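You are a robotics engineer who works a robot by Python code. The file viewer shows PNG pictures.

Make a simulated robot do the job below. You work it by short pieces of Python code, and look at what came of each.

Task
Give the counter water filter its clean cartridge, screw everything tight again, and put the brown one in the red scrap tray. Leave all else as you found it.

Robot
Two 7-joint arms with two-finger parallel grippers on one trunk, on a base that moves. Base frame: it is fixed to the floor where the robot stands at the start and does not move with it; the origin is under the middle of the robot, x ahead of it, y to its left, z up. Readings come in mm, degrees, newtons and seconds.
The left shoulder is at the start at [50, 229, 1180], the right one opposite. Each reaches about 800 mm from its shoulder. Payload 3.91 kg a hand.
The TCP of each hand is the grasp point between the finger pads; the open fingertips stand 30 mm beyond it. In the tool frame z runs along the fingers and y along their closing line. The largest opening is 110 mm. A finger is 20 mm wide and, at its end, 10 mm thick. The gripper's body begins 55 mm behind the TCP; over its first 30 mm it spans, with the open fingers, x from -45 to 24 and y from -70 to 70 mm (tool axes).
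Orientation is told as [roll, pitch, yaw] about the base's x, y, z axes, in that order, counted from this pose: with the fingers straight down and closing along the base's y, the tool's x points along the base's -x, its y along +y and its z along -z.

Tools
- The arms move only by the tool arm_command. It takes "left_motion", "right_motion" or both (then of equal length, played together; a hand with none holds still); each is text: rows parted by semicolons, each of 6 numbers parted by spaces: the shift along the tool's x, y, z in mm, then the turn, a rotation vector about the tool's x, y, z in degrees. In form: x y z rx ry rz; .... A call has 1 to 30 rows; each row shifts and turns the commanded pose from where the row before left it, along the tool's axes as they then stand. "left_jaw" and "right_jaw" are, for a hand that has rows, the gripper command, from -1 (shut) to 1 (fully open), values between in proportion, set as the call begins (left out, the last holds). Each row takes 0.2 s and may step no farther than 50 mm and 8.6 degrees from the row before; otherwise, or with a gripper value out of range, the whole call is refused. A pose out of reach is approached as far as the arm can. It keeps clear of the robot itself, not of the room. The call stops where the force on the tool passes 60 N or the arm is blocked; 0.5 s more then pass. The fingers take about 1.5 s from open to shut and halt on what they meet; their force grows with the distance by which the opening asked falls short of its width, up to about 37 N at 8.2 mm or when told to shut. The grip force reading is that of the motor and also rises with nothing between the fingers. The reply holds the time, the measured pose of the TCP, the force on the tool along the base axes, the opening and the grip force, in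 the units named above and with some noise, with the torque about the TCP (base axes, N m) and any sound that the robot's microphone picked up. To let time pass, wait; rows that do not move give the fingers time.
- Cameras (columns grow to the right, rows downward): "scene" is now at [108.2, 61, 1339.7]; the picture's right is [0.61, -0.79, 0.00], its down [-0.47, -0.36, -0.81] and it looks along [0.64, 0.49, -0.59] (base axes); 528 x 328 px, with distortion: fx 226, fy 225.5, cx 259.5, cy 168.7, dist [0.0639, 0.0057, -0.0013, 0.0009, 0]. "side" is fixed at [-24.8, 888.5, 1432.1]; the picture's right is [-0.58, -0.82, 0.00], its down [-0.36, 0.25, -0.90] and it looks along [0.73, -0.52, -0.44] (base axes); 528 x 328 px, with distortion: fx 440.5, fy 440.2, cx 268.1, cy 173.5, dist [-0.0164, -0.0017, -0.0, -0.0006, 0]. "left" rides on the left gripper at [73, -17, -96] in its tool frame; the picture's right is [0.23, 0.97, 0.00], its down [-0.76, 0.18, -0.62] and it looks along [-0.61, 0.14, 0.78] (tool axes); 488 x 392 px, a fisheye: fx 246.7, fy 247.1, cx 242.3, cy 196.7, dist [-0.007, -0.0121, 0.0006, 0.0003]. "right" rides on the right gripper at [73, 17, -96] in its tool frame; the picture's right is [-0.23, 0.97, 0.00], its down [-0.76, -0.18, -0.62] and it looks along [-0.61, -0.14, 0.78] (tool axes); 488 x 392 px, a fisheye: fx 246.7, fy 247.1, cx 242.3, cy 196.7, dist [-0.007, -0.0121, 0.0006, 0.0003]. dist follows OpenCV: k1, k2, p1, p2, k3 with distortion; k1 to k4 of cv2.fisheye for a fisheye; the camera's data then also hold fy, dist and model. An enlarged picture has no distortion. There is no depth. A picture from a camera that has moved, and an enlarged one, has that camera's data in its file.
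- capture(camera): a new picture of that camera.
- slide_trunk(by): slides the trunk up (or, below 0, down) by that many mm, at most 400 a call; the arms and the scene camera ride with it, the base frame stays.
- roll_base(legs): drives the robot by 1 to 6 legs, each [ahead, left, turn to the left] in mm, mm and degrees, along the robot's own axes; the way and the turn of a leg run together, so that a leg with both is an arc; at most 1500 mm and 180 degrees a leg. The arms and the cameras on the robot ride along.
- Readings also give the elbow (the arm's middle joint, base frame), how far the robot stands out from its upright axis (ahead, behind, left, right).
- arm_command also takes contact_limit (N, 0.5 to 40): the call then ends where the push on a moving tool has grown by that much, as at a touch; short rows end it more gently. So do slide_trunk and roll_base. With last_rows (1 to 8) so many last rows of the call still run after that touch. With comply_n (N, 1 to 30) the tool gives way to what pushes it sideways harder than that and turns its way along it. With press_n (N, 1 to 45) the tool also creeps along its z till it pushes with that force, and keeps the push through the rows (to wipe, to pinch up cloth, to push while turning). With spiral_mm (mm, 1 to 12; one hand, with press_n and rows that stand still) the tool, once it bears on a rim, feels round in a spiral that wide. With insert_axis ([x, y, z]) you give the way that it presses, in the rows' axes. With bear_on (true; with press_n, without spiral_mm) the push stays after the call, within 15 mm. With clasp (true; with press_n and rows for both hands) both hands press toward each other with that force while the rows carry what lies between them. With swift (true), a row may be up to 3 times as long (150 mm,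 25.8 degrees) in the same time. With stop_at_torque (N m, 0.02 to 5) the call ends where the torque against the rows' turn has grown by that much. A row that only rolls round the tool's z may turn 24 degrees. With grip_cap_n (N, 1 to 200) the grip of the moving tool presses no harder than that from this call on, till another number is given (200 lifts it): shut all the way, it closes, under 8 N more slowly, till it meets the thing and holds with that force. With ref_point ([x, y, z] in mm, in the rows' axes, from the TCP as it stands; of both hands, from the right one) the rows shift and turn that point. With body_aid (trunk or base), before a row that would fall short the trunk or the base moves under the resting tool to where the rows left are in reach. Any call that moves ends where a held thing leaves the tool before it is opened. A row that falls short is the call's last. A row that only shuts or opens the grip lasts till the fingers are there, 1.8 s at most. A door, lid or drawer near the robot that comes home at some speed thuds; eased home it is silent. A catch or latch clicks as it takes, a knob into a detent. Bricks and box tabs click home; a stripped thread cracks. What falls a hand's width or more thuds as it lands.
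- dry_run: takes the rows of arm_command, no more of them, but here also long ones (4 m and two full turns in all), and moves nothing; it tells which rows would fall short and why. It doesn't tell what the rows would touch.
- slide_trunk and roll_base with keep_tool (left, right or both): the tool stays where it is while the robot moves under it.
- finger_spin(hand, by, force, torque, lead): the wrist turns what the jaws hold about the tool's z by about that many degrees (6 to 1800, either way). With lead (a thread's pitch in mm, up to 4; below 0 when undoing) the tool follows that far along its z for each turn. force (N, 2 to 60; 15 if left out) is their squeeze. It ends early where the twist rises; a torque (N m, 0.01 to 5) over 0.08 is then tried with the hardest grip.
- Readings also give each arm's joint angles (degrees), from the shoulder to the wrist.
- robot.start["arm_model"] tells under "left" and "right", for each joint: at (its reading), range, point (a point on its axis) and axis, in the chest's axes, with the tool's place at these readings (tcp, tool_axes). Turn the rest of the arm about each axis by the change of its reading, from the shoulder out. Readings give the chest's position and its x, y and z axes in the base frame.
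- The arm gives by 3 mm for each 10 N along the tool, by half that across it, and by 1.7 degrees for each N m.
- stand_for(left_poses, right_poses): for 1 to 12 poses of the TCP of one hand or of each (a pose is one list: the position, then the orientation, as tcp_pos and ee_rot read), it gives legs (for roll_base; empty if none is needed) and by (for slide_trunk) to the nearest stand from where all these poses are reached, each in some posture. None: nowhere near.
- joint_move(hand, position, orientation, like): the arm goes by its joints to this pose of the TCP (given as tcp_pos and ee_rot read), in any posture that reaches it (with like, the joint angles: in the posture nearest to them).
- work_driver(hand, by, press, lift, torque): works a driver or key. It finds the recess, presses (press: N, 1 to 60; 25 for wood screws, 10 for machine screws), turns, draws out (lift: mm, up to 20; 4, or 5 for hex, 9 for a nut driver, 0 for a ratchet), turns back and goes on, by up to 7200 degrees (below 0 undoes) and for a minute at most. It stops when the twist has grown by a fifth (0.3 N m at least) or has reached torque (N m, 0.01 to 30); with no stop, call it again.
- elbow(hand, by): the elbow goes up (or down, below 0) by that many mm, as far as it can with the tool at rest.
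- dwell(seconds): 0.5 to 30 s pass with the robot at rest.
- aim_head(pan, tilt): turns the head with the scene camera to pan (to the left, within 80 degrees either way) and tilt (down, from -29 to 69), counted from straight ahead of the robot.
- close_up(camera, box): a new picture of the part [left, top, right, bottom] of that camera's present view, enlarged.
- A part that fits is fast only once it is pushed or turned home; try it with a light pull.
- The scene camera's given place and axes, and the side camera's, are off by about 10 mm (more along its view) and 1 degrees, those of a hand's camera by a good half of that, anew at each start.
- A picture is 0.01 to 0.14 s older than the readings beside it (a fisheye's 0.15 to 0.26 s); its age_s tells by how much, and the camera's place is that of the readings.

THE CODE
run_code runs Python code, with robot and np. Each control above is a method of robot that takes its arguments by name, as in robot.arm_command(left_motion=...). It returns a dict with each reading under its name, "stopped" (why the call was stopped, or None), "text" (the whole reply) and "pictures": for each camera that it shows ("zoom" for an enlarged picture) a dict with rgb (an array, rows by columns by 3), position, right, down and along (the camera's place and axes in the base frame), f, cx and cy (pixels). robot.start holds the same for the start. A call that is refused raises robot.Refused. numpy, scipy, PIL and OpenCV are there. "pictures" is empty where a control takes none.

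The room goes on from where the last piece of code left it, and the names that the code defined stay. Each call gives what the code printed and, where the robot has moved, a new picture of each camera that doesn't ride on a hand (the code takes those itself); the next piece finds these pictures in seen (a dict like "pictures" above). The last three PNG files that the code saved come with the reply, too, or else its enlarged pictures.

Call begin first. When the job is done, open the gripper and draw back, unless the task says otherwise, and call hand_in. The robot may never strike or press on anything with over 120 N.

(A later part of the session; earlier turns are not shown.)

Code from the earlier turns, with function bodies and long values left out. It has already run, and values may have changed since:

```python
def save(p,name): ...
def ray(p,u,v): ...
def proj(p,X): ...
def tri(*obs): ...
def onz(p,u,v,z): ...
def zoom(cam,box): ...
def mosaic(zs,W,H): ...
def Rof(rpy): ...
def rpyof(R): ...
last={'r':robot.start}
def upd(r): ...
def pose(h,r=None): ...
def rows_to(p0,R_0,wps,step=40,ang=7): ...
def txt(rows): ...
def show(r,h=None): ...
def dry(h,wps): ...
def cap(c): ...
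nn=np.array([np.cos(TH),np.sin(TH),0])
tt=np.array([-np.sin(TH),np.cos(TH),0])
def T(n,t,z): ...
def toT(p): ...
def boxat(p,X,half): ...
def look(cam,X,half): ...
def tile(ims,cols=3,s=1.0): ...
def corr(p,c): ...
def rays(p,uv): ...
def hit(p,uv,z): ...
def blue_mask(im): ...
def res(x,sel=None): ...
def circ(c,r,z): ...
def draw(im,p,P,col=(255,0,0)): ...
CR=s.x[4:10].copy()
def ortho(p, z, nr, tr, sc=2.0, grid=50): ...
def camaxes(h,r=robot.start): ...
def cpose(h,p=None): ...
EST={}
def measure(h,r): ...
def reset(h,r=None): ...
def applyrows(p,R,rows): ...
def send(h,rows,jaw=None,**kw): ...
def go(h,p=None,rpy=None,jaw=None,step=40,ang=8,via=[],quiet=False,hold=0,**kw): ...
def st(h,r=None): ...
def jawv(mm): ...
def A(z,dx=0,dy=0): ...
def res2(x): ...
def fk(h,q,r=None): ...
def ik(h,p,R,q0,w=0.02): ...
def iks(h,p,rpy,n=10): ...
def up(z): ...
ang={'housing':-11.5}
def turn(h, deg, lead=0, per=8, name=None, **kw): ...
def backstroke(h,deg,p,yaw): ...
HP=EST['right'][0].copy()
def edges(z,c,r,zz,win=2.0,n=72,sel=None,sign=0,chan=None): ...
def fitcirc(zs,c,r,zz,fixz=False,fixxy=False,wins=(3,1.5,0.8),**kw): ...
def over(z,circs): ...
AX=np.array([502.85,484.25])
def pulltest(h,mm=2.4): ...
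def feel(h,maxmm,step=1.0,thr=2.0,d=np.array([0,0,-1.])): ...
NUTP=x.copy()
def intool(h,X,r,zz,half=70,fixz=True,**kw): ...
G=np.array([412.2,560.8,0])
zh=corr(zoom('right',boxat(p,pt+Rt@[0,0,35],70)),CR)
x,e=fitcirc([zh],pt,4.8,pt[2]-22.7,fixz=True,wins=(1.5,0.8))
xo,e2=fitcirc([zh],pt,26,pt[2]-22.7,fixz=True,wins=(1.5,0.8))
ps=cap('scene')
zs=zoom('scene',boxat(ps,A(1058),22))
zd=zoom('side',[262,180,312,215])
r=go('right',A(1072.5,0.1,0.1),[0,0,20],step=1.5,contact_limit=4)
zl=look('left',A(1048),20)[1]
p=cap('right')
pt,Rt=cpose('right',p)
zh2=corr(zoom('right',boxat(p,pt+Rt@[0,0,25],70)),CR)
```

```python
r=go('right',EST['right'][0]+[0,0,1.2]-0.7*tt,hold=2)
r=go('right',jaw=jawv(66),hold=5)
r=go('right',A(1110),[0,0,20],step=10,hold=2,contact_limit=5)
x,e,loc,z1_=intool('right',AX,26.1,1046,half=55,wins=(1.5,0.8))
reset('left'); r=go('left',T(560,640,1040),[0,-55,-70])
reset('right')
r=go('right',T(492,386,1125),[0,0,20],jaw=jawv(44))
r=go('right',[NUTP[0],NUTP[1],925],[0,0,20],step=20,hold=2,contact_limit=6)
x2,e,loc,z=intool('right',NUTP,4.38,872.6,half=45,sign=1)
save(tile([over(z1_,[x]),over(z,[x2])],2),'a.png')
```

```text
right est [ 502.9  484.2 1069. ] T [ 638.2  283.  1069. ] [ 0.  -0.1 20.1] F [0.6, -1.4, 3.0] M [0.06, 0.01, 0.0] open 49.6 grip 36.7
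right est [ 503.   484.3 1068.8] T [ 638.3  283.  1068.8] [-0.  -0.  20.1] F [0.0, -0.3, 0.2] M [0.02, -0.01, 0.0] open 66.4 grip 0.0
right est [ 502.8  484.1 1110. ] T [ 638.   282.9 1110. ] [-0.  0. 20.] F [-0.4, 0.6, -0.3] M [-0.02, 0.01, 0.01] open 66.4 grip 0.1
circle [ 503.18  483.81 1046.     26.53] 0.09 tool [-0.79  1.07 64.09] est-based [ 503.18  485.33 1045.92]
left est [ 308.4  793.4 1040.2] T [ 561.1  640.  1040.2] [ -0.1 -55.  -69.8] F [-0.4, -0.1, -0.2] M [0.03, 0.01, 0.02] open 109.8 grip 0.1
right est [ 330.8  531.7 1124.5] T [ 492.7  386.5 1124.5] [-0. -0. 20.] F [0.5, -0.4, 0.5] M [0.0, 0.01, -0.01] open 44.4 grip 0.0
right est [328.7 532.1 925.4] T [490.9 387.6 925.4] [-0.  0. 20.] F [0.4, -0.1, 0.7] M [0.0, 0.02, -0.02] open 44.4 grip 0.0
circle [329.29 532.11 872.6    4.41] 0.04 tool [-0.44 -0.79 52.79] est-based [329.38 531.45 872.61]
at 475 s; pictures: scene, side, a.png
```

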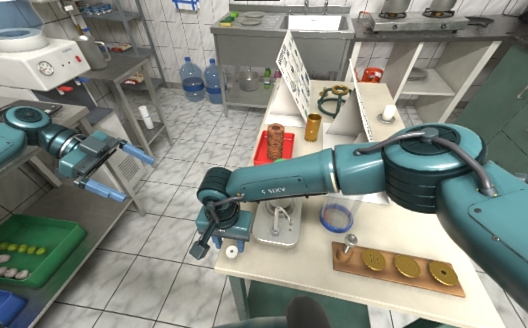

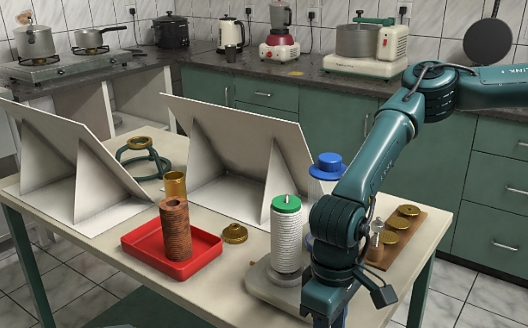

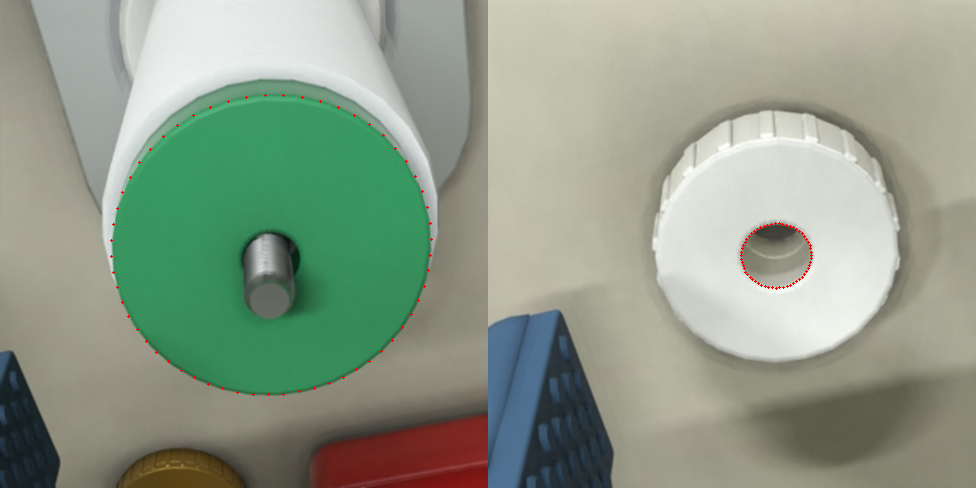

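```python
G=np.array([329.4,531.45,0])
r=go('right',G+[0,0,899],[0,0,20],step=8,contact_limit=4)
r=go('right',G+[0,0,892.3],[0,0,20],step=1.5,contact_limit=3,hold=2)
r=go('right',jaw=-1,hold=7)
NZ=EST['right'][0][2]
r=go('right',G+[0,0,910],[0,0,20],step=4,contact_limit=8)
r=go('right',G+[0,0,1135],[0,0,20],step=25)
r=go('right',A(1135),[0,0,20],step=25,hold=2)
reset('left'); r=go('left',T(638,470,1065),[0,-55,-70],hold=2)
r=go('right',A(1133),[0,0,20],hold=2)
p=cap('right'); pt,Rt=cpose('right',p); zh=corr(zoom('right',boxat(p,pt+Rt@[0,0,40],55)),CR)
x,e=fitcirc([zh],pt,4.4,pt[2]-(NZ-872.6),fixz=True,wins=(1.5,0.8),sign=1); locN=Rt.T@(x[:3]-pt); print(x,e,locN.round(2))
xs,e=fitcirc([zh],AX,3.0,1059,fixz=True,wins=(1.0,0.6)); print(xs,e,(Rt.T@(xs[:3]-pt)).round(2))
zl=look('left',A(1080),35)[1]
save(tile([over(zh,[x,xs]),up(zl)],2,1.5),'a.png')
```

```text
right est [329.2 531.3 899.1] T [491.1 386.6 899.1] [-0. -0. 20.] F [0.6, -0.2, -0.2] M [0.01, 0.03, 0.02] open 44.4 grip 0.1
right est [329.1 530.7 892.3] T [490.8 386.2 892.3] [-0.  0. 20.] F [0.0, 0.9, 0.2] M [0.03, 0.01, -0.02] open 44.4 grip 0.1
right est [329.1 530.3 892.3] T [490.6 385.8 892.3] [-0.   0.  19.9] F [0.3, 0.3, 0.9] M [-0.01, 0.02, 0.01] open 28.7 grip 36.9
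right est [329.3 531.6 909.9] T [491.3 386.9 909.9] [-0.  -0.  19.9] F [-0.1, -0.3, -0.1] M [0.03, -0.01, -0.03] open 28.7 grip 37.1
right est [ 328.9  531.6 1135.8] T [ 490.9  387.1 1135.8] [-0.  -0.  19.9] F [0.1, -0.9, 0.0] M [0.0, -0.03, 0.02] open 28.7 grip 36.7
right est [ 503.3  484.5 1134.6] T [ 638.7  283.1 1134.6] [-0.   0.  19.9] F [-0.2, -0.2, -0.4] M [-0.01, -0.01, -0.03] open 28.7 grip 37.2
left est [ 438.8  659.4 1064.1] T [ 637.8  469.5 1064.1] [  0.2 -55.  -70.3] F [-0.6, -0.3, 0.1] M [0.01, -0.03, 0.01] open 109.8 grip 0.0
right est [ 502.9  484.5 1132.7] T [ 638.3  283.3 1132.7] [ 0.  -0.  20.1] F [0.5, 0.5, -1.0] M [-0.01, -0.02, 0.05] open 28.7 grip 37.3
[ 504.36  485.93 1112.13    4.45] 0.03 [-0.65  0.18 19.73]
[ 503.03  483.66 1059.      3.16] 0.1 [ 1.5  -1.46 72.86]
at 489 s; pictures: scene, side, a.png
```

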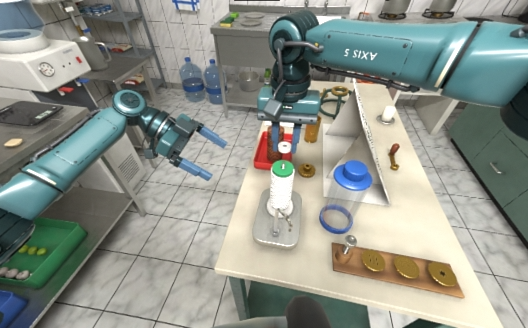

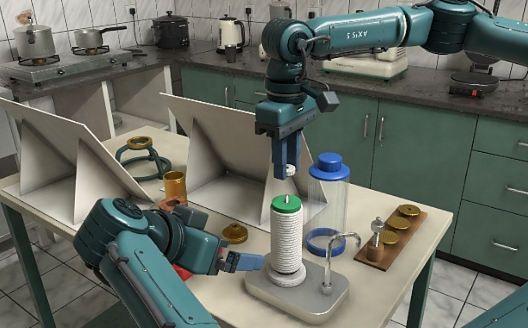

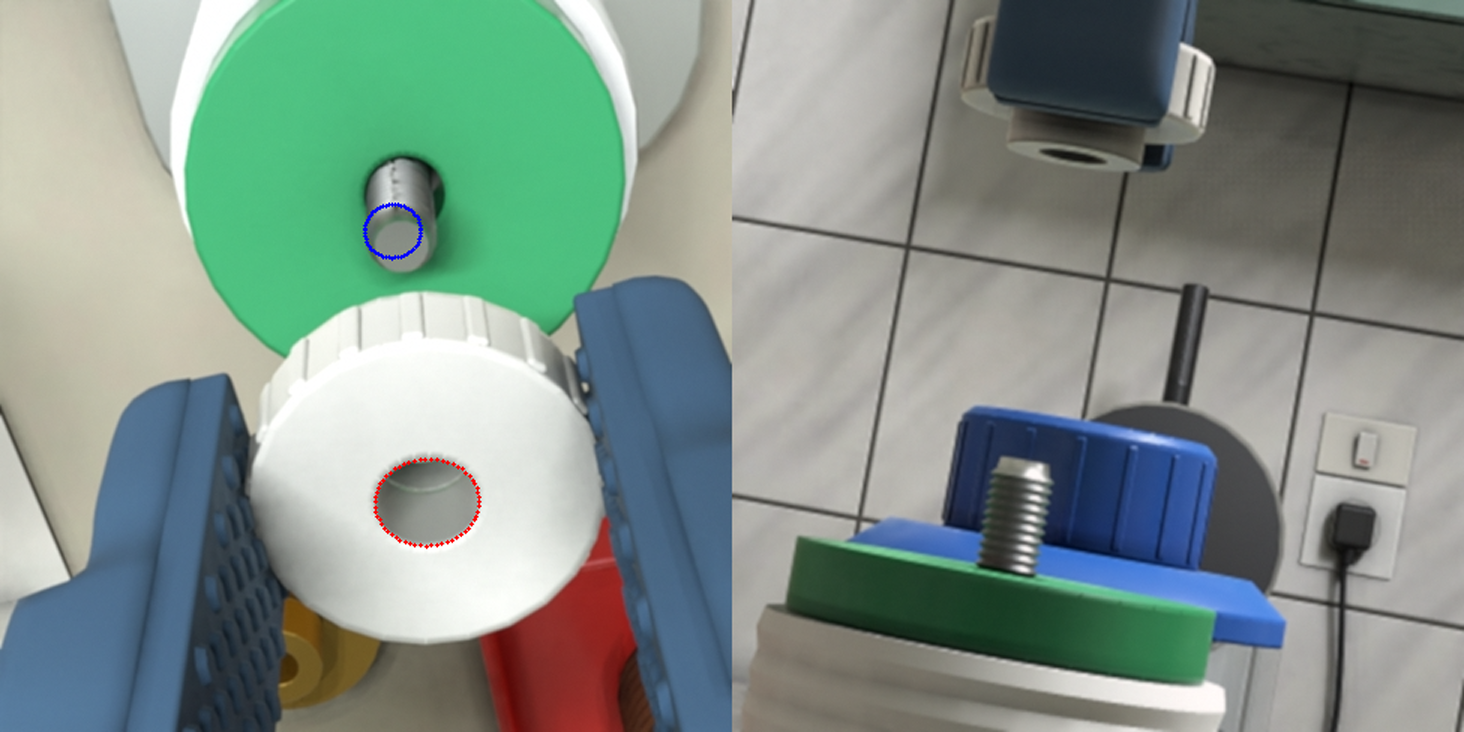

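```python
xs=onz(zh,403/1.5,246/1.5,1059); xs,e=fitcirc([zh],xs,3.0,1059,fixz=True,wins=(0.5,0.4)); locS=Rt.T@(xs[:3]-pt); print(xs,e,locS.round(2))
d=EST['right'][1]@np.array([locS[0]-locN[0],locS[1]-locN[1],0]); print(d)
tgt=EST['right'][0]+d; tgt[2]=1095.5
r=go('right',tgt,[0,0,20],step=6,hold=2,contact_limit=4)
zl=look('left',A(1060),16)[1]
zd=zoom('side',[268,183,308,208])
save(tile([over(zh,[x,xs]),up(zl),zd],3),'a.png')
```

```text
[ 504.72  484.84 1059.      3.05] 0.04 [-0.5  -0.94 72.87]
[ 2.41631536e-01 -1.10217555e+00 -4.81560468e-04]
right est [ 503.2  483.3 1095.8] T [ 638.2  282.  1095.8] [ 0.   0.  20.1] F [0.6, -0.4, -0.9] M [0.02, 0.04, 0.0] open 28.7 grip 36.9
at 492 s; pictures: scene, side, a.png
```

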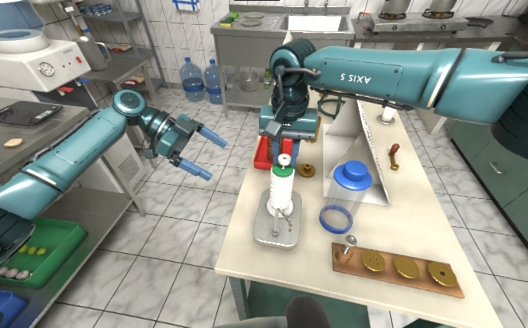

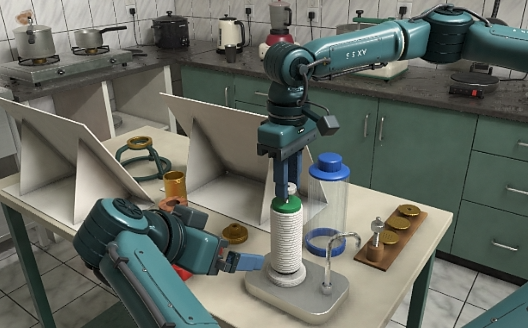

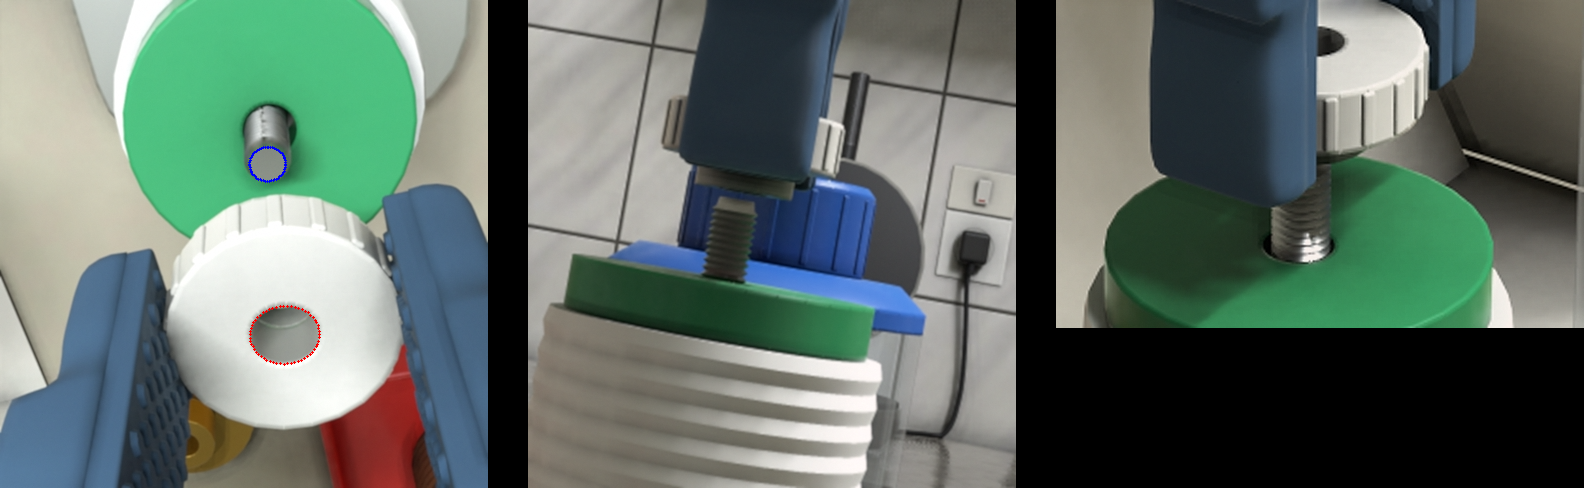

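```python
r=go('right',EST['right'][0]+0.7*nn,hold=2)
print(feel('right',14,thr=3))
zl=look('left',A(1060),16)[1]
p=cap('right'); pt,Rt=cpose('right',p); zh2=zoom('right',boxat(p,pt+Rt@[0,0,25],45))
save(tile([up(zl),zh2],2),'a.png')
```

```text
right est [ 504.   483.3 1096. ] T [ 638.9  281.8 1096. ] [ 0.   0.  20.2] F [-0.1, 0.5, -0.1] M [0.02, -0.02, 0.01] open 28.7 grip 37.1
   [ 504.   483.2 1095.2] [-1.   0.9 -0.2] [-0.01, -0.03, -0.04]
   [ 504.1  483.2 1094.2] [-0.8  1.  -0.4] [0.02, -0.01, 0.01]
   [ 504.2  483.3 1093.2] [-1.2  1.3  1.1] [0.01, -0.01, -0.01]
   [ 504.   483.4 1092.4] [-1.5  1.5  0.3] [0.0, -0.03, 0.01]
   [ 503.8  483.5 1091.3] [-0.8  1.1 -0.6] [0.0, 0.02, 0.03]
   [ 503.8  483.4 1090.3] [-1.6  1.4 -0.8] [0.03, 0.03, -0.02]
   [ 503.7  483.4 1089.5] [-1.3  1.6 -0.6] [-0.01, 0.02, -0.02]
   [ 503.7  483.4 1088.4] [-1.3  1.5 -1. ] [-0.01, -0.04, -0.02]
   [ 503.6  483.5 1087.5] [-1.3  1.3  0.1] [-0.05, -0.01, 0.01]
   [ 503.5  483.4 1086.4] [-1.2  1.4 -0.8] [0.01, 0.02, 0.01]
   [ 503.5  483.7 1085.3] [-3.8  0.4 -0.8] [-0.01, 0.03, 0.0]
   [ 503.4  483.9 1084.4] [-2.7  3.4  1.4] [-0.02, 0.05, 0.0]
   [ 503.4  484.  1083.6] [-2.7  2.9  4.1] [-0.04, 0.02, -0.01]
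True
at 505 s; pictures: scene, side, a.png
```

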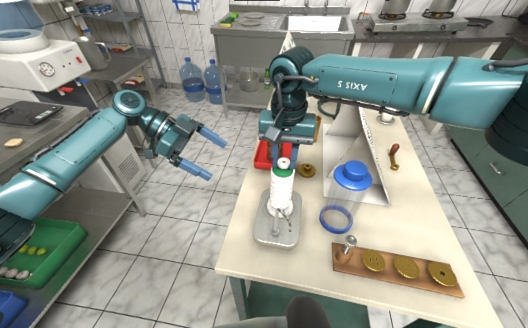

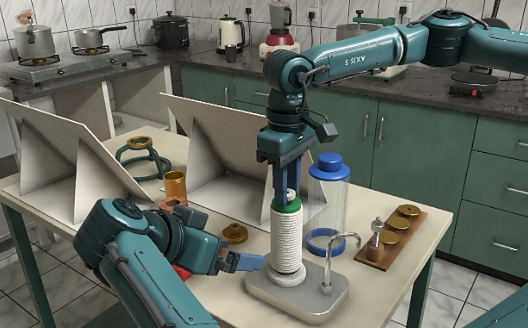

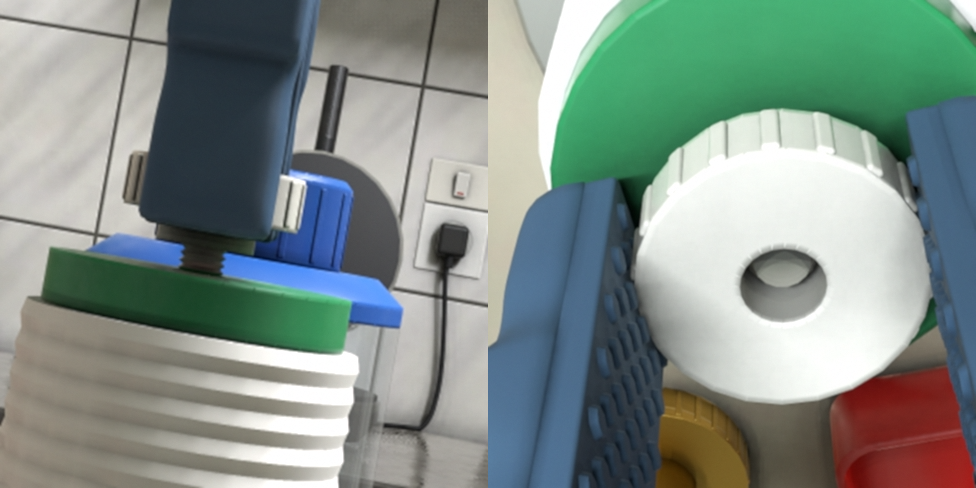

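```python
ang['nut']=0
send('right',[list(EST['right'][1].T@np.array([-0.3,0.3,0]))+[0,0,0]])
r=turn('right',-40,0,name='nut')
for i in range(7): r=turn('right',45,1.5,name='nut',stop_at_torque=0.15)
zl=look('left',A(1060),16)[1]
f=pulltest('right',3.5)
zl2=look('left',A(1060),16)[1]
send('right',[[0,0,2.5,0,0,0],[0]*6,[0]*6]); st('right')
save(tile([up(zl),up(zl2)],2),'a.png')
```

```text
ang -39 pos [ 503.2  484.3 1083.8] yaw 60.0 F [-0.7, 0.8, 1.9] M [0.0, 0.04, -0.58] op 28.3 q7 -156.2  
ang 5 pos [ 503.3  484.3 1083.6] yaw 15.0 F [1.9, 2.0, 2.9] M [0.02, 0.02, 0.03] op 28.2 q7 -112.7  
ang 50 pos [ 503.2  484.3 1083.5] yaw -30.0 F [-0.4, 3.3, 2.3] M [-0.06, -0.01, 0.03] op 28.2 q7 -67.6  
ang 95 pos [ 503.2  484.4 1083.5] yaw -75.0 F [1.0, 3.6, 3.1] M [-0.01, 0.04, 0.03] op 28.2 q7 -23.3  
ang 140 pos [ 503.1  484.4 1083.3] yaw -120.0 F [0.6, 4.4, -1.1] M [0.14, 0.08, 0.03] op 28.2 q7 21.0  
ang 185 pos [ 503.2  484.5 1083.2] yaw -165.0 F [2.3, 1.5, 0.9] M [0.11, -0.09, 0.02] op 28.1 q7 65.3  
ang 230 pos [ 503.1  484.5 1083. ] yaw 150.0 F [3.0, 0.8, 0.2] M [0.09, -0.12, 0.02] op 28.1 q7 109.4  
ang 275 pos [ 503.2  484.5 1082.8] yaw 105.0 F [0.5, 0.8, -1.0] M [0.0, 0.0, 0.02] op 27.8 q7 152.1  
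  pull -11.0 [ 503.3  484.4 1085.8]
right est [ 503.4  484.3 1083.2] T [ 638.7  282.9 1083.2] [ -0.   -0.  105.2] F [0.3, 0.0, -6.8] M [0.01, -0.06, -0.01] open 27.8 grip 36.7
at 519 s; pictures: scene, side, a.png
```

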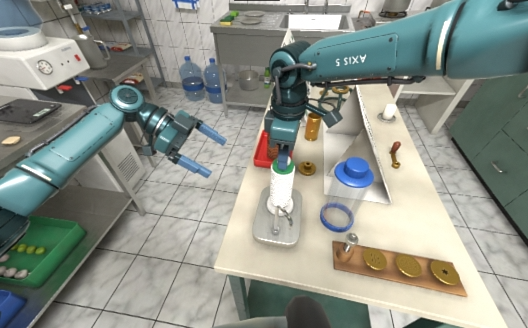

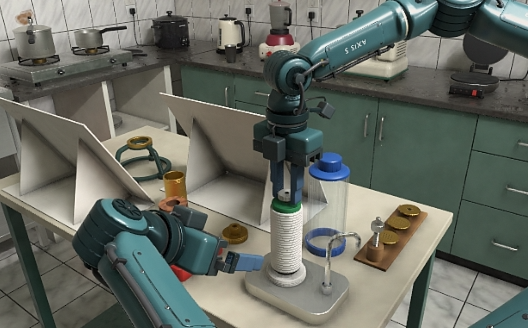

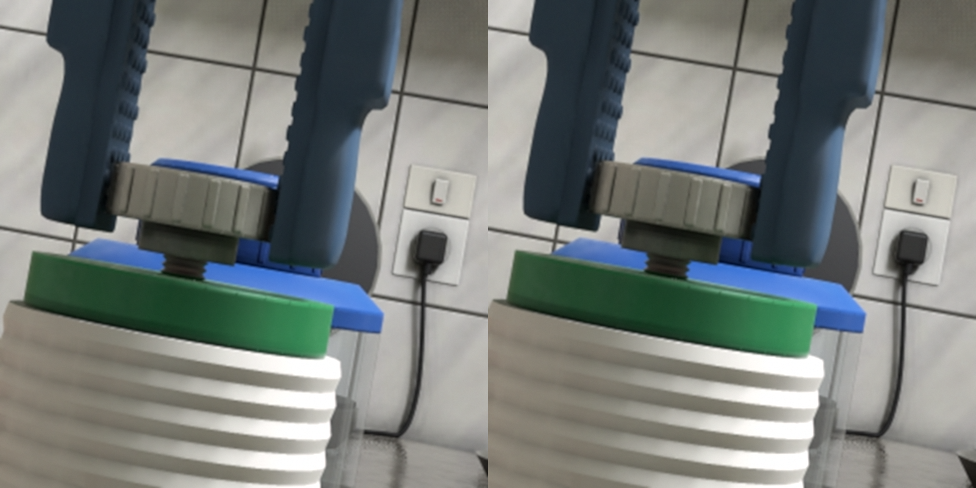

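```python
def mz(h='right'): 
    r=upd(robot.dwell(seconds=0.5)); return r[h+'_moment'][2]
send('right',[[0,0,1.5,0,0,0],[0]*6])
done=False
for k in range(3):
    r=go('right',jaw=jawv(42),hold=4,quiet=True); reset('right')
    zt=1084.7-1.5*(ang['nut']+39)/360
    r=backstroke('right',-315,A(zt,0.3,0.2),60)
    r=go('right',jaw=-1,hold=4,quiet=True)
    for i in range(7):
        r=turn('right',45,1.5,name='nut',stop_at_torque=0.1)
        if r['stopped'] or r['right_moment'][2]>0.09: done=True; break
    if done: break
zl=look('left',A(1056),16)[1]
save(up(zl),'a.png')
```

```text
ang 320 pos [ 503.7  484.1 1082.8] yaw 15.0 F [3.7, -0.5, 0.4] M [0.08, 0.03, 0.01] op 28.0 q7 -112.2  
ang 365 pos [ 503.7  484.  1082.5] yaw -30.0 F [2.4, 1.7, -0.1] M [0.0, -0.07, -0.01] op 27.9 q7 -67.4  
ang 410 pos [ 503.7  484.3 1082.2] yaw -75.0 F [2.8, 0.9, -0.1] M [-0.02, -0.01, 0.02] op 27.9 q7 -22.7  
ang 455 pos [ 503.8  484.5 1082.2] yaw -120.0 F [1.9, 1.1, -0.7] M [0.05, -0.15, 0.03] op 27.7 q7 21.5  
ang 500 pos [ 503.6  484.4 1082.1] yaw -165.0 F [1.0, -2.1, -0.7] M [0.0, 0.0, 0.05] op 26.9 q7 65.7  
ang 546 pos [ 503.4  484.5 1082.1] yaw 150.0 F [2.2, 2.0, 0.9] M [0.07, -0.03, 0.05] op 26.9 q7 109.7  
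ang 591 pos [ 503.4  484.7 1081.9] yaw 105.0 F [4.4, 2.2, 0.6] M [-0.09, 0.08, 0.03] op 27.0 q7 152.9  
ang 636 pos [ 503.8  484.6 1082.3] yaw 15.0 F [-0.8, -0.2, 0.6] M [0.07, -0.04, 0.03] op 27.1 q7 -112.0  
ang 681 pos [ 503.9  484.5 1082.2] yaw -30.0 F [0.7, -0.4, 0.0] M [0.03, 0.0, 0.02] op 27.1 q7 -67.6  
ang 726 pos [ 503.8  484.2 1082.1] yaw -75.0 F [-1.3, 0.6, 0.1] M [0.04, -0.05, 0.06] op 27.1 q7 -22.8  
ang 771 pos [ 503.7  484.1 1082. ] yaw -120.0 F [-2.2, -1.8, 0.8] M [-0.14, -0.07, 0.0] op 27.1 q7 21.3  
ang 816 pos [ 503.6  484.  1081.8] yaw -165.0 F [-2.7, -1.8, 0.4] M [-0.04, -0.01, 0.05] op 27.1 q7 65.7  
ang 861 pos [ 503.5  484.  1081.7] yaw 150.0 F [0.4, 0.7, 0.3] M [-0.17, -0.02, -0.03] op 27.0 q7 109.4  
ang 906 pos [ 503.6  484.1 1081.5] yaw 105.0 F [-0.2, 3.6, 0.0] M [-0.17, 0.17, 0.0] op 27.0 q7 152.7  
ang 951 pos [ 503.3  483.9 1080.6] yaw 15.0 F [-1.9, -1.7, 0.7] M [-0.06, -0.03, 0.01] op 27.1 q7 -112.5  
ang 996 pos [ 503.3  484.  1080.3] yaw -30.0 F [-1.0, 1.6, 0.1] M [-0.11, 0.0, 0.03] op 27.2 q7 -67.7  
ang 1041 pos [ 503.3  484.1 1080.1] yaw -75.0 F [-0.7, -0.3, 0.1] M [0.15, 0.08, -0.04] op 27.2 q7 -23.0  
ang 1086 pos [ 503.5  484.3 1079.6] yaw -120.0 F [2.3, 1.5, 0.8] M [0.08, 0.03, 0.03] op 27.2 q7 21.6  
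ang 1131 pos [ 503.7  484.3 1079.5] yaw -165.0 F [-0.7, 1.1, -2.4] M [-0.18, -0.18, 0.05] op 27.2 q7 65.5  
ang 1176 pos [ 503.7  484.3 1079.1] yaw 150.0 F [1.7, -2.8, -0.7] M [0.13, -0.18, 0.01] op 27.2 q7 109.4  
ang 1221 pos [ 503.6  484.3 1079. ] yaw 105.0 F [0.0, -3.8, -0.4] M [0.13, -0.31, 0.05] op 27.2 q7 153.0
at 574 s; pictures: scene, side, a.png
```

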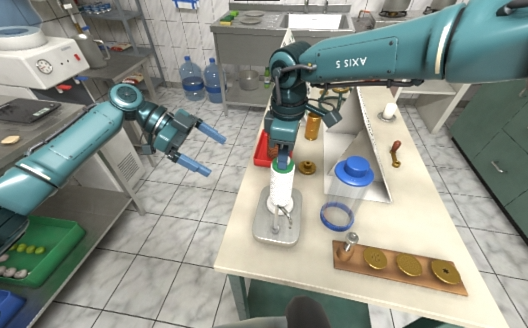

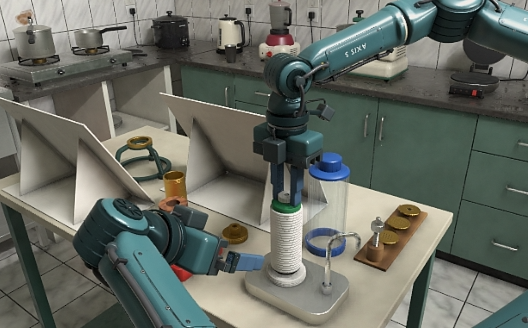

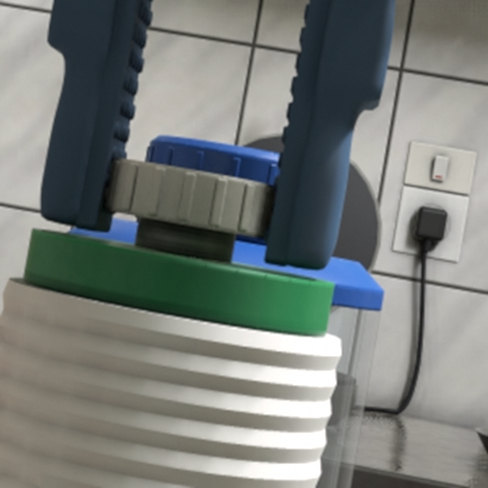

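```python
r=go('right',jaw=jawv(42),hold=4,quiet=True); reset('right')
r=backstroke('right',-315,A(1079.7,0.4,0.1),60)
r=go('right',jaw=-1,hold=4,quiet=True)
ang['nut']+=39
def step(deg,lead,name):
    r=send('right',[[0,0,lead*deg/720,0,0,deg/2]]*2+[[0]*6]*3); ang[name]+=deg
    print('ang',round(ang[name]),'z',EST['right'][0].round(1),'F',r['right_wrist_force'],'M',r['right_moment'],'op',r['right_opening'],'q7',r['right_joint angles'][6],r['stopped'] or '',[l for l in r['text'].split('\n') if not l.startswith(('left_','right_','time_s','trunk travel','robot x','stands out','chest ','head pan','right joints allow','left joints allow'))] or '')
    return r['right_moment'][2]
for i in range(20):
    m=step(15,1.5,'nut')
    if m>0.19: break
```

```text
ang 1275 z [ 503.2  483.9 1080.5] F [-0.4, 0.6, -0.9] M [0.04, 0.0, -0.02] op 26.9 q7 -142.0  
ang 1290 z [ 503.3  483.9 1080.5] F [0.0, -0.5, 0.3] M [0.0, 0.02, -0.01] op 26.9 q7 -127.0  
ang 1305 z [ 503.3  483.9 1080.5] F [-0.9, 0.2, 0.3] M [0.0, 0.02, -0.01] op 26.9 q7 -111.9  
ang 1320 z [ 503.1  484.  1080.3] F [1.0, 1.2, 0.4] M [0.02, 0.02, -0.02] op 26.9 q7 -97.1  
ang 1335 z [ 503.1  484.  1080.2] F [-1.5, 2.8, 0.5] M [0.0, -0.03, 0.01] op 26.9 q7 -82.1  
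ang 1350 z [ 503.   484.1 1080.2] F [-0.4, 2.6, -0.3] M [-0.01, 0.04, 0.01] op 26.9 q7 -67.2  
ang 1365 z [ 503.   484.2 1080.2] F [-0.4, 2.6, 0.4] M [0.04, 0.06, 0.05] op 26.9 q7 -52.7  
ang 1380 z [ 503.1  484.3 1080.2] F [1.0, 4.7, 0.0] M [-0.02, 0.02, 0.04] op 26.9 q7 -37.9  
ang 1395 z [ 503.2  484.5 1080.1] F [2.0, 4.9, -0.1] M [-0.06, 0.19, 0.05] op 26.9 q7 -23.1  
ang 1410 z [ 503.4  484.6 1080. ] F [4.4, 5.4, 0.1] M [0.0, 0.13, 0.07] op 26.9 q7 -8.0  
ang 1425 z [ 503.5  484.6 1079.9] F [5.8, 4.2, -0.5] M [0.08, 0.08, 0.12] op 26.9 q7 7.0  
ang 1440 z [ 503.7  484.7 1079.9] F [4.4, 1.4, 1.0] M [0.17, 0.23, 0.08] op 26.9 q7 21.5  
ang 1455 z [ 503.9  484.6 1079.8] F [3.1, 3.8, 0.2] M [0.12, -0.23, 0.07] op 26.9 q7 36.2  
ang 1470 z [ 504.   484.4 1079.9] F [2.4, 1.0, -0.9] M [0.09, -0.24, 0.11] op 26.9 q7 50.8  
ang 1485 z [ 504.1  484.3 1079.9] F [2.7, 1.4, 0.2] M [0.17, -0.2, 0.12] op 26.9 q7 65.6  
ang 1500 z [ 504.4  484.2 1079.9] F [4.3, 2.8, -0.3] M [0.02, 0.02, 0.15] op 26.9 q7 80.5  
ang 1515 z [ 504.6  484.  1079.8] F [3.7, 0.9, 0.4] M [0.2, -0.16, 0.16] op 26.9 q7 94.8  
ang 1530 z [ 504.8  483.9 1079.8] F [4.5, 0.0, 0.4] M [0.0, -0.07, 0.19] op 26.9 q7 109.7  
ang 1545 z [ 504.7  483.8 1079.7] F [3.7, 1.7, -0.5] M [0.11, -0.38, 0.15] op 26.9 q7 123.6  
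ang 1560 z [ 504.6  483.9 1079.7] F [3.4, 2.5, -0.9] M [0.01, 0.01, 0.57] op 27.9 q7 137.4
at 603 s; pictures: scene, side
```

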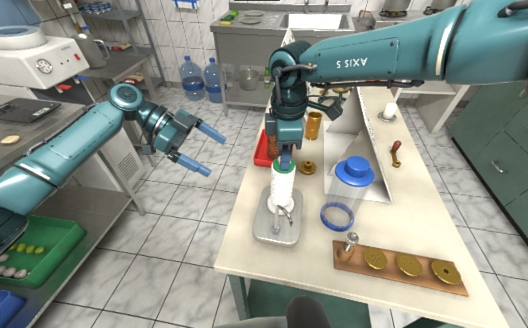

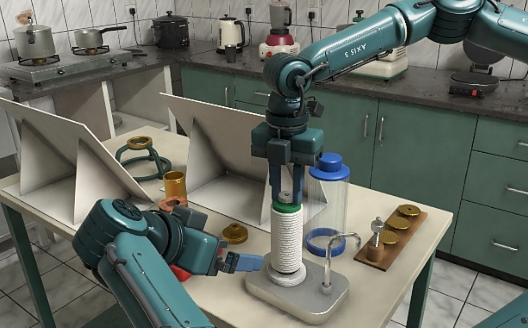

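```python
r=go('right',jaw=jawv(48),hold=5); reset('right')
r=go('right',EST['right'][0]+[0,0,45],step=12)
send('right',[[0,0,0,0,0,-20]]*13)
r=go('right',A(1122),[0,0,20],hold=2)
x,e,loc,z1_=intool('right',AX,4.38,1060.1,half=45,sign=1,wins=(1.5,0.8))
zl=look('left',A(1050),25)[1]; zl2=look('left',A(960),110)[1]
save(tile([over(z1_,[x]),up(zl),up(zl2)],3),'a.png')
```

```text
right est [ 504.3  483.9 1079.9] T [ 639.4  282.3 1079.9] [-0.000e+00  1.000e-01  1.204e+02] F [-0.1, 0.4, 0.0] M [-0.01, -0.01, 0.0] open 47.7 grip 0.1
right est [ 503.5  484.5 1125.3] T [ 638.8  283.1 1125.3] [-1.000e-01  1.000e-01  1.202e+02] F [0.4, -0.1, 0.0] M [-0.02, 0.0, -0.02] open 47.7 grip 0.2
right est [ 502.9  484.  1122. ] T [ 638.1  282.8 1122. ] [ 0.   0.1 20. ] F [0.2, 0.8, -0.6] M [-0.02, 0.03, -0.02] open 47.7 grip 0.0
circle [ 504.04  482.74 1060.1     4.37] 0.03 tool [-1.32 -0.95 61.23] est-based [ 504.38  483.57 1060.8 ]
at 610 s; pictures: scene, side, a.png
```

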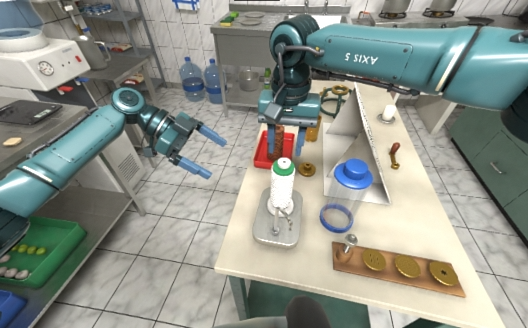

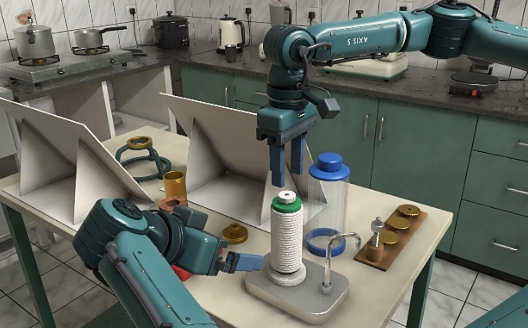

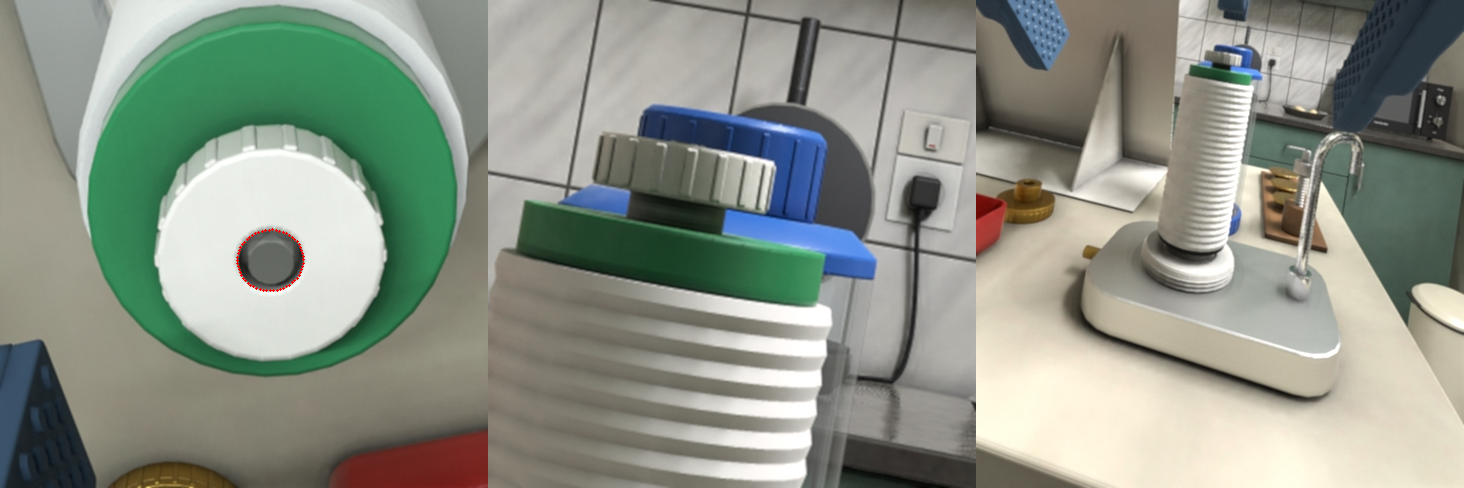

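```python
pts=[]
for yaw,zz in ((-70,1120),(-160,1124),(-70,1128),(20,1132)):
    r=go('right',A(zz),[0,0,yaw],hold=2,quiet=True); x,e,loc,z=intool('right',AX,4.38,1060.1,half=45,sign=1,wins=(2,1,0.6)); pts.append((x[:2]+(EST['right'][0]+EST['right'][1]@loc)[:2])/2)
print(np.mean(pts,0))
r=go('right',[HP[0],HP[1],1140],[0,0,20],jaw=jawv(70),via=[(A(1145),[0,0,20])],hold=2)
p,z=look('right',[HP[0],HP[1],1050],80); z=corr(z,CR); pt,Rt=cpose('right',p)
x,e=fitcirc([z],HP,41.3,1073-24.8,fixz=True,chan=[-1,0,1],sign=-1); loc=Rt.T@(x[:3]-pt); print(x,e,loc.round(2),(EST['right'][0]+EST['right'][1]@loc).round(2),HP)
save(over(z,[x]),'a.png')
```

```text
circle [ 503.01  484.28 1060.1     3.36] 0.3 tool [ 1.29 -0.18 59.6 ] est-based [ 502.43  485.15 1060.43]
circle [ 504.66  483.21 1060.1     4.38] 0.02 tool [ 1.84  1.06 62.08] est-based [ 504.84  483.76 1061.75]
circle [ 505.57  483.81 1060.1     4.39] 0.03 tool [-0.84  1.65 66.37] est-based [ 504.86  483.92 1061.28]
circle [ 504.12  483.94 1060.1     4.39] 0.03 tool [-1.92 -0.16 70.48] est-based [ 504.63  484.47 1061.36]
[504.26369772 484.06724134]
right est [ 559.9  335.  1140.1] T [ 640.7  123.3 1140.1] [-0. -0. 20.] F [-1.2, 0.1, -0.4] M [-0.03, -0.01, 0.01] open 69.9 grip 0.1
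[ 558.    336.01 1048.2    40.51] 0.1 [ 2.16  0.24 91.84] [ 557.76  334.48 1048.28] [ 560.31772042  334.39632696 1086.25151147]
at 623 s; pictures: scene, side, a.png
```

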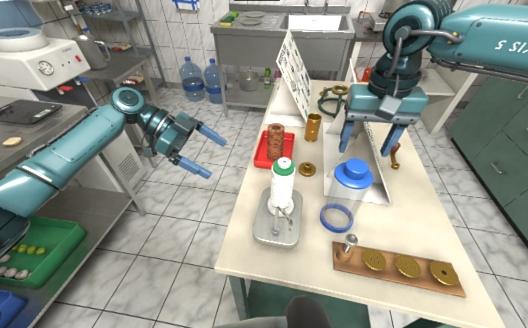

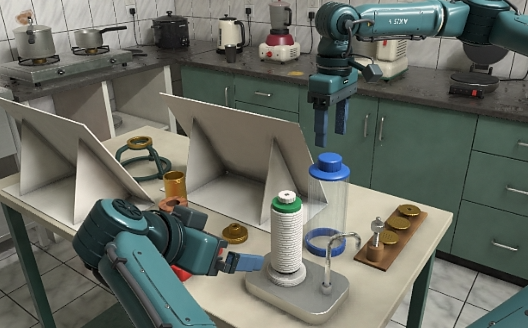

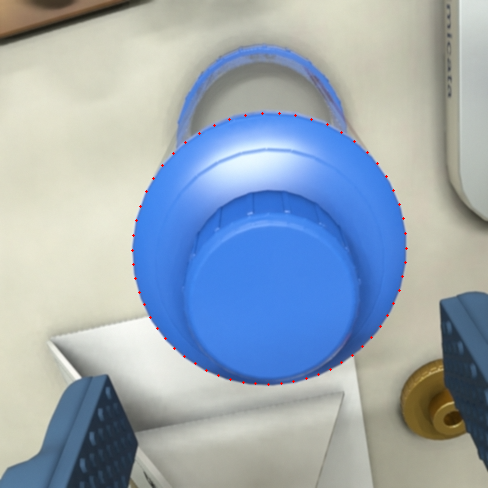

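```python
AX=np.array([504.7,483.8])
ZH=[z]
for yaw in (-70,-160):
    r=go('right',[HP[0],HP[1],1142],[0,0,yaw],hold=2,quiet=True); ZH.append(corr(look('right',[HP[0],HP[1],1050],80)[1],CR))
x,e=fitcirc(ZH,x,41.3,1046,chan=[-1,0,1],sign=-1); print(x,e)
r=go('right',[x[0],x[1],1125],[0,0,20],hold=2)
HC=x.copy()
x1,e,loc,z=intool('right',HC,HC[3],HC[2],half=85,chan=[-1,0,1],sign=-1)
save(tile([over(q,[HC]) for q in ZH+[z]],2),'a.png')
```

```text
[ 559.45  334.22 1043.44   41.68] 0.19
right est [ 563.1  333.7 1131.4] T [ 643.3  121.  1131.4] [ 0.4 -0.2 63.6] F [0.3, 0.2, 1.0] M [-0.02, -0.01, -0.01] open 69.9 grip 0.1
  | right hand out of reach, approached as far as the arm can: row 18 (row 18: joint 3, 7 at its end (1 is at the shoulder); short by 3.0 mm and 5.0 degrees)
circle [ 560.6   334.41 1043.44   41.87] 0.12 tool [ 1.66  2.61 88.01] est-based [ 559.54  333.93 1043.38]
at 633 s; pictures: scene, side, a.png
```

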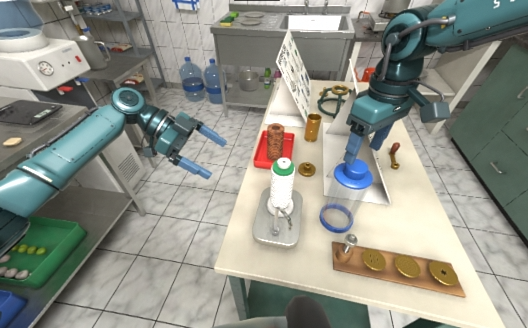

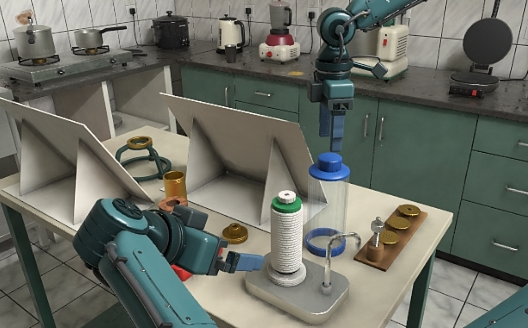

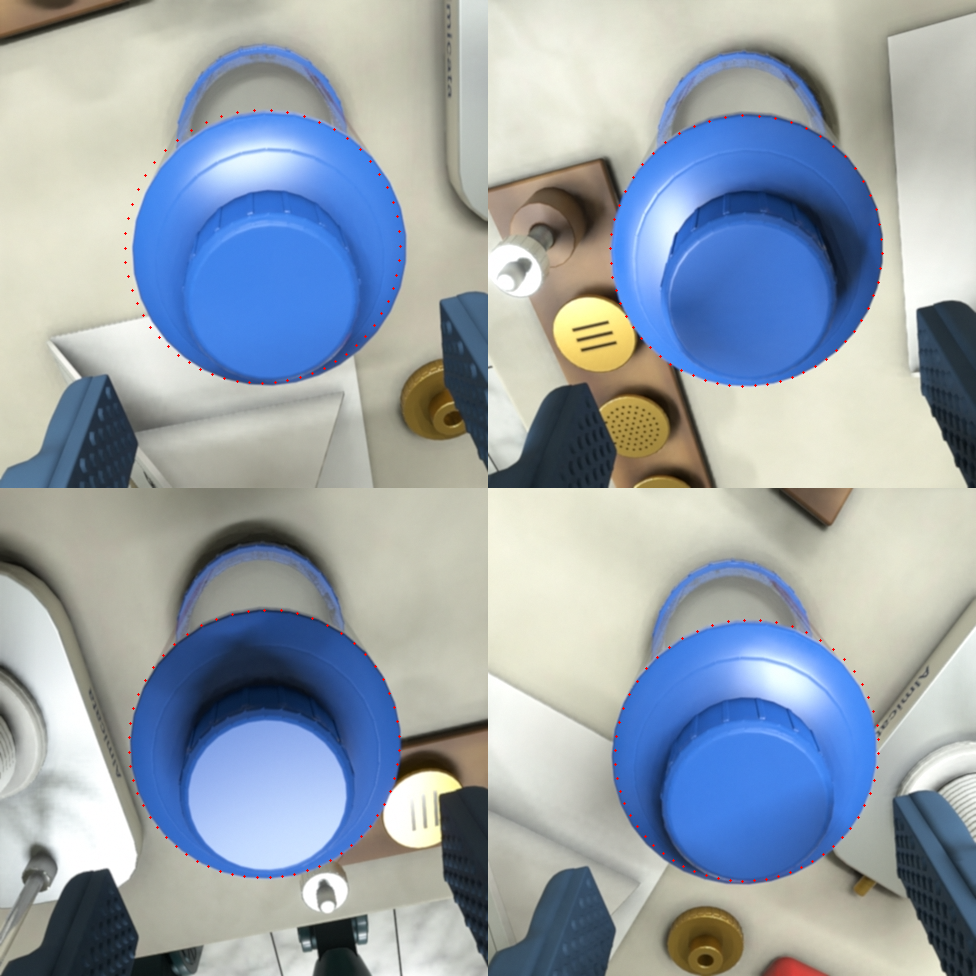

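```python
print(last['r']['right_joint angles'])
reset('right')
r=go('right',[HC[0],HC[1],1150],[0,0,75],hold=1)
send('right',[[0,0,0,0,0,-19]]*15+[[0]*6]); st('right'); print(last['r']['right_joint angles'],toT(last['r']['right_elbow']))
r=go('right',[HC[0],HC[1],1122],[0,0,20],hold=2); print(r['right_joint angles'],toT(r['right_elbow']),r['chest position'])
x1,e,loc,z=intool('right',HC,HC[3],HC[2],half=85,chan=[-1,0,1],sign=-1)
save(over(z,[x1]),'a.png')
```

```text
[130.2, 12.5, -146.1, 83.7, -37.7, 60.9, 172.8]
right est [ 559.1  333.9 1150.1] T [ 639.6  122.5 1150.1] [ 0.   0.1 75.1] F [0.0, 0.8, -0.5] M [0.0, 0.04, 0.0] open 69.9 grip 0.1
right est [ 559.3  333.8 1150.3] T [ 639.8  122.3 1150.3] [-0.2  0.   0. ] F [-0.3, -0.3, -0.6] M [0.02, 0.0, 0.02] open 69.9 grip 0.1
[106.0, 28.9, -100.9, 84.0, -75.9, 88.9, -105.9] [ 447.5 -107.2 1342.1]
right est [ 559.5  334.4 1121.6] T [ 640.1  122.8 1121.6] [-0.   0.1 20. ] F [0.0, 0.0, 0.0] M [-0.01, 0.01, 0.03] open 69.9 grip 0.0
[102.2, 29.4, -100.4, 84.9, -78.9, 86.7, -125.5] [ 450.6 -110.6 1323.3] [30.8, 278.4, 1268.4]
circle [ 559.12  334.99 1043.44   41.69] 0.15 tool [-0.21  0.98 76.99] est-based [ 559.27  335.3  1044.57]
at 639 s; pictures: scene, side, a.png
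```

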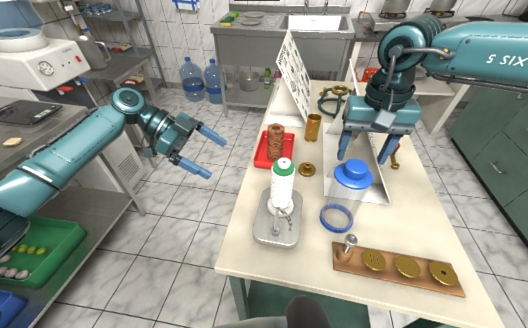

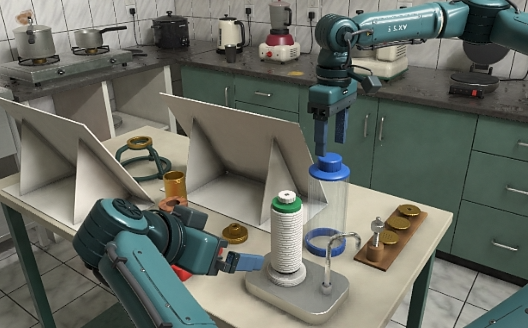

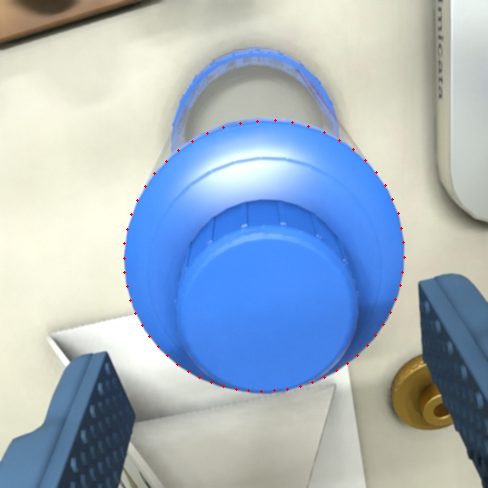

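```python
G=np.array([559.3,335.1,0])
r=go('right',G+[0,0,1095],[0,0,20],step=8,contact_limit=4)
r=go('right',G+[0,0,1085.8],[0,0,20],step=2,contact_limit=3,hold=2)
if not r['stopped']:
    r=go('right',jaw=-1,hold=7)
    HZ=EST['right'][0][2]
    r=go('right',G+[0,0,1105],[0,0,20],step=4,contact_limit=10)
    r=go('right',G+[0,0,1322],[0,0,20],step=20)
    r=go('right',A(1322),[0,0,20],step=15,hold=2)
    zl=look('left',A(1070),50)[1]; ps=cap('scene'); zs=zoom('scene',boxat(ps,A(1070),40))
    save(tile([up(zl),zs],2),'a.png')
```

```text
right est [ 559.2  335.3 1095.1] T [ 640.1  123.9 1095.1] [ 0.   0.1 20. ] F [-0.1, 0.0, -1.1] M [0.0, 0.0, -0.03] open 69.9 grip 0.0
right est [ 559.2  335.  1085.8] T [ 640.1  123.6 1085.8] [-0.   0.1 20. ] F [0.6, 0.1, -0.2] M [0.02, 0.0, -0.02] open 69.9 grip 0.0
right est [ 559.2  335.  1085.8] T [ 640.   123.6 1085.8] [-0.   0.1 20. ] F [-0.4, -0.5, 0.0] M [0.01, 0.01, -0.03] open 47.2 grip 36.8
right est [ 559.3  334.9 1104.9] T [ 640.1  123.5 1104.9] [-0.   0.1 20. ] F [0.6, 0.3, -2.7] M [-0.01, 0.01, 0.03] open 47.2 grip 36.6
right est [ 558.8  334.3 1322. ] T [ 639.5  123.  1322. ] [ 0.  -0.1 20. ] F [0.2, 0.2, -3.7] M [0.0, -0.04, 0.04] open 47.2 grip 36.9
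right est [ 504.7  483.7 1321.7] T [ 639.7  281.9 1321.7] [ 0.  -0.1 20. ] F [0.4, 0.1, -2.8] M [0.0, -0.02, 0.02] open 47.2 grip 36.9
at 651 s; pictures: scene, side, a.png
```

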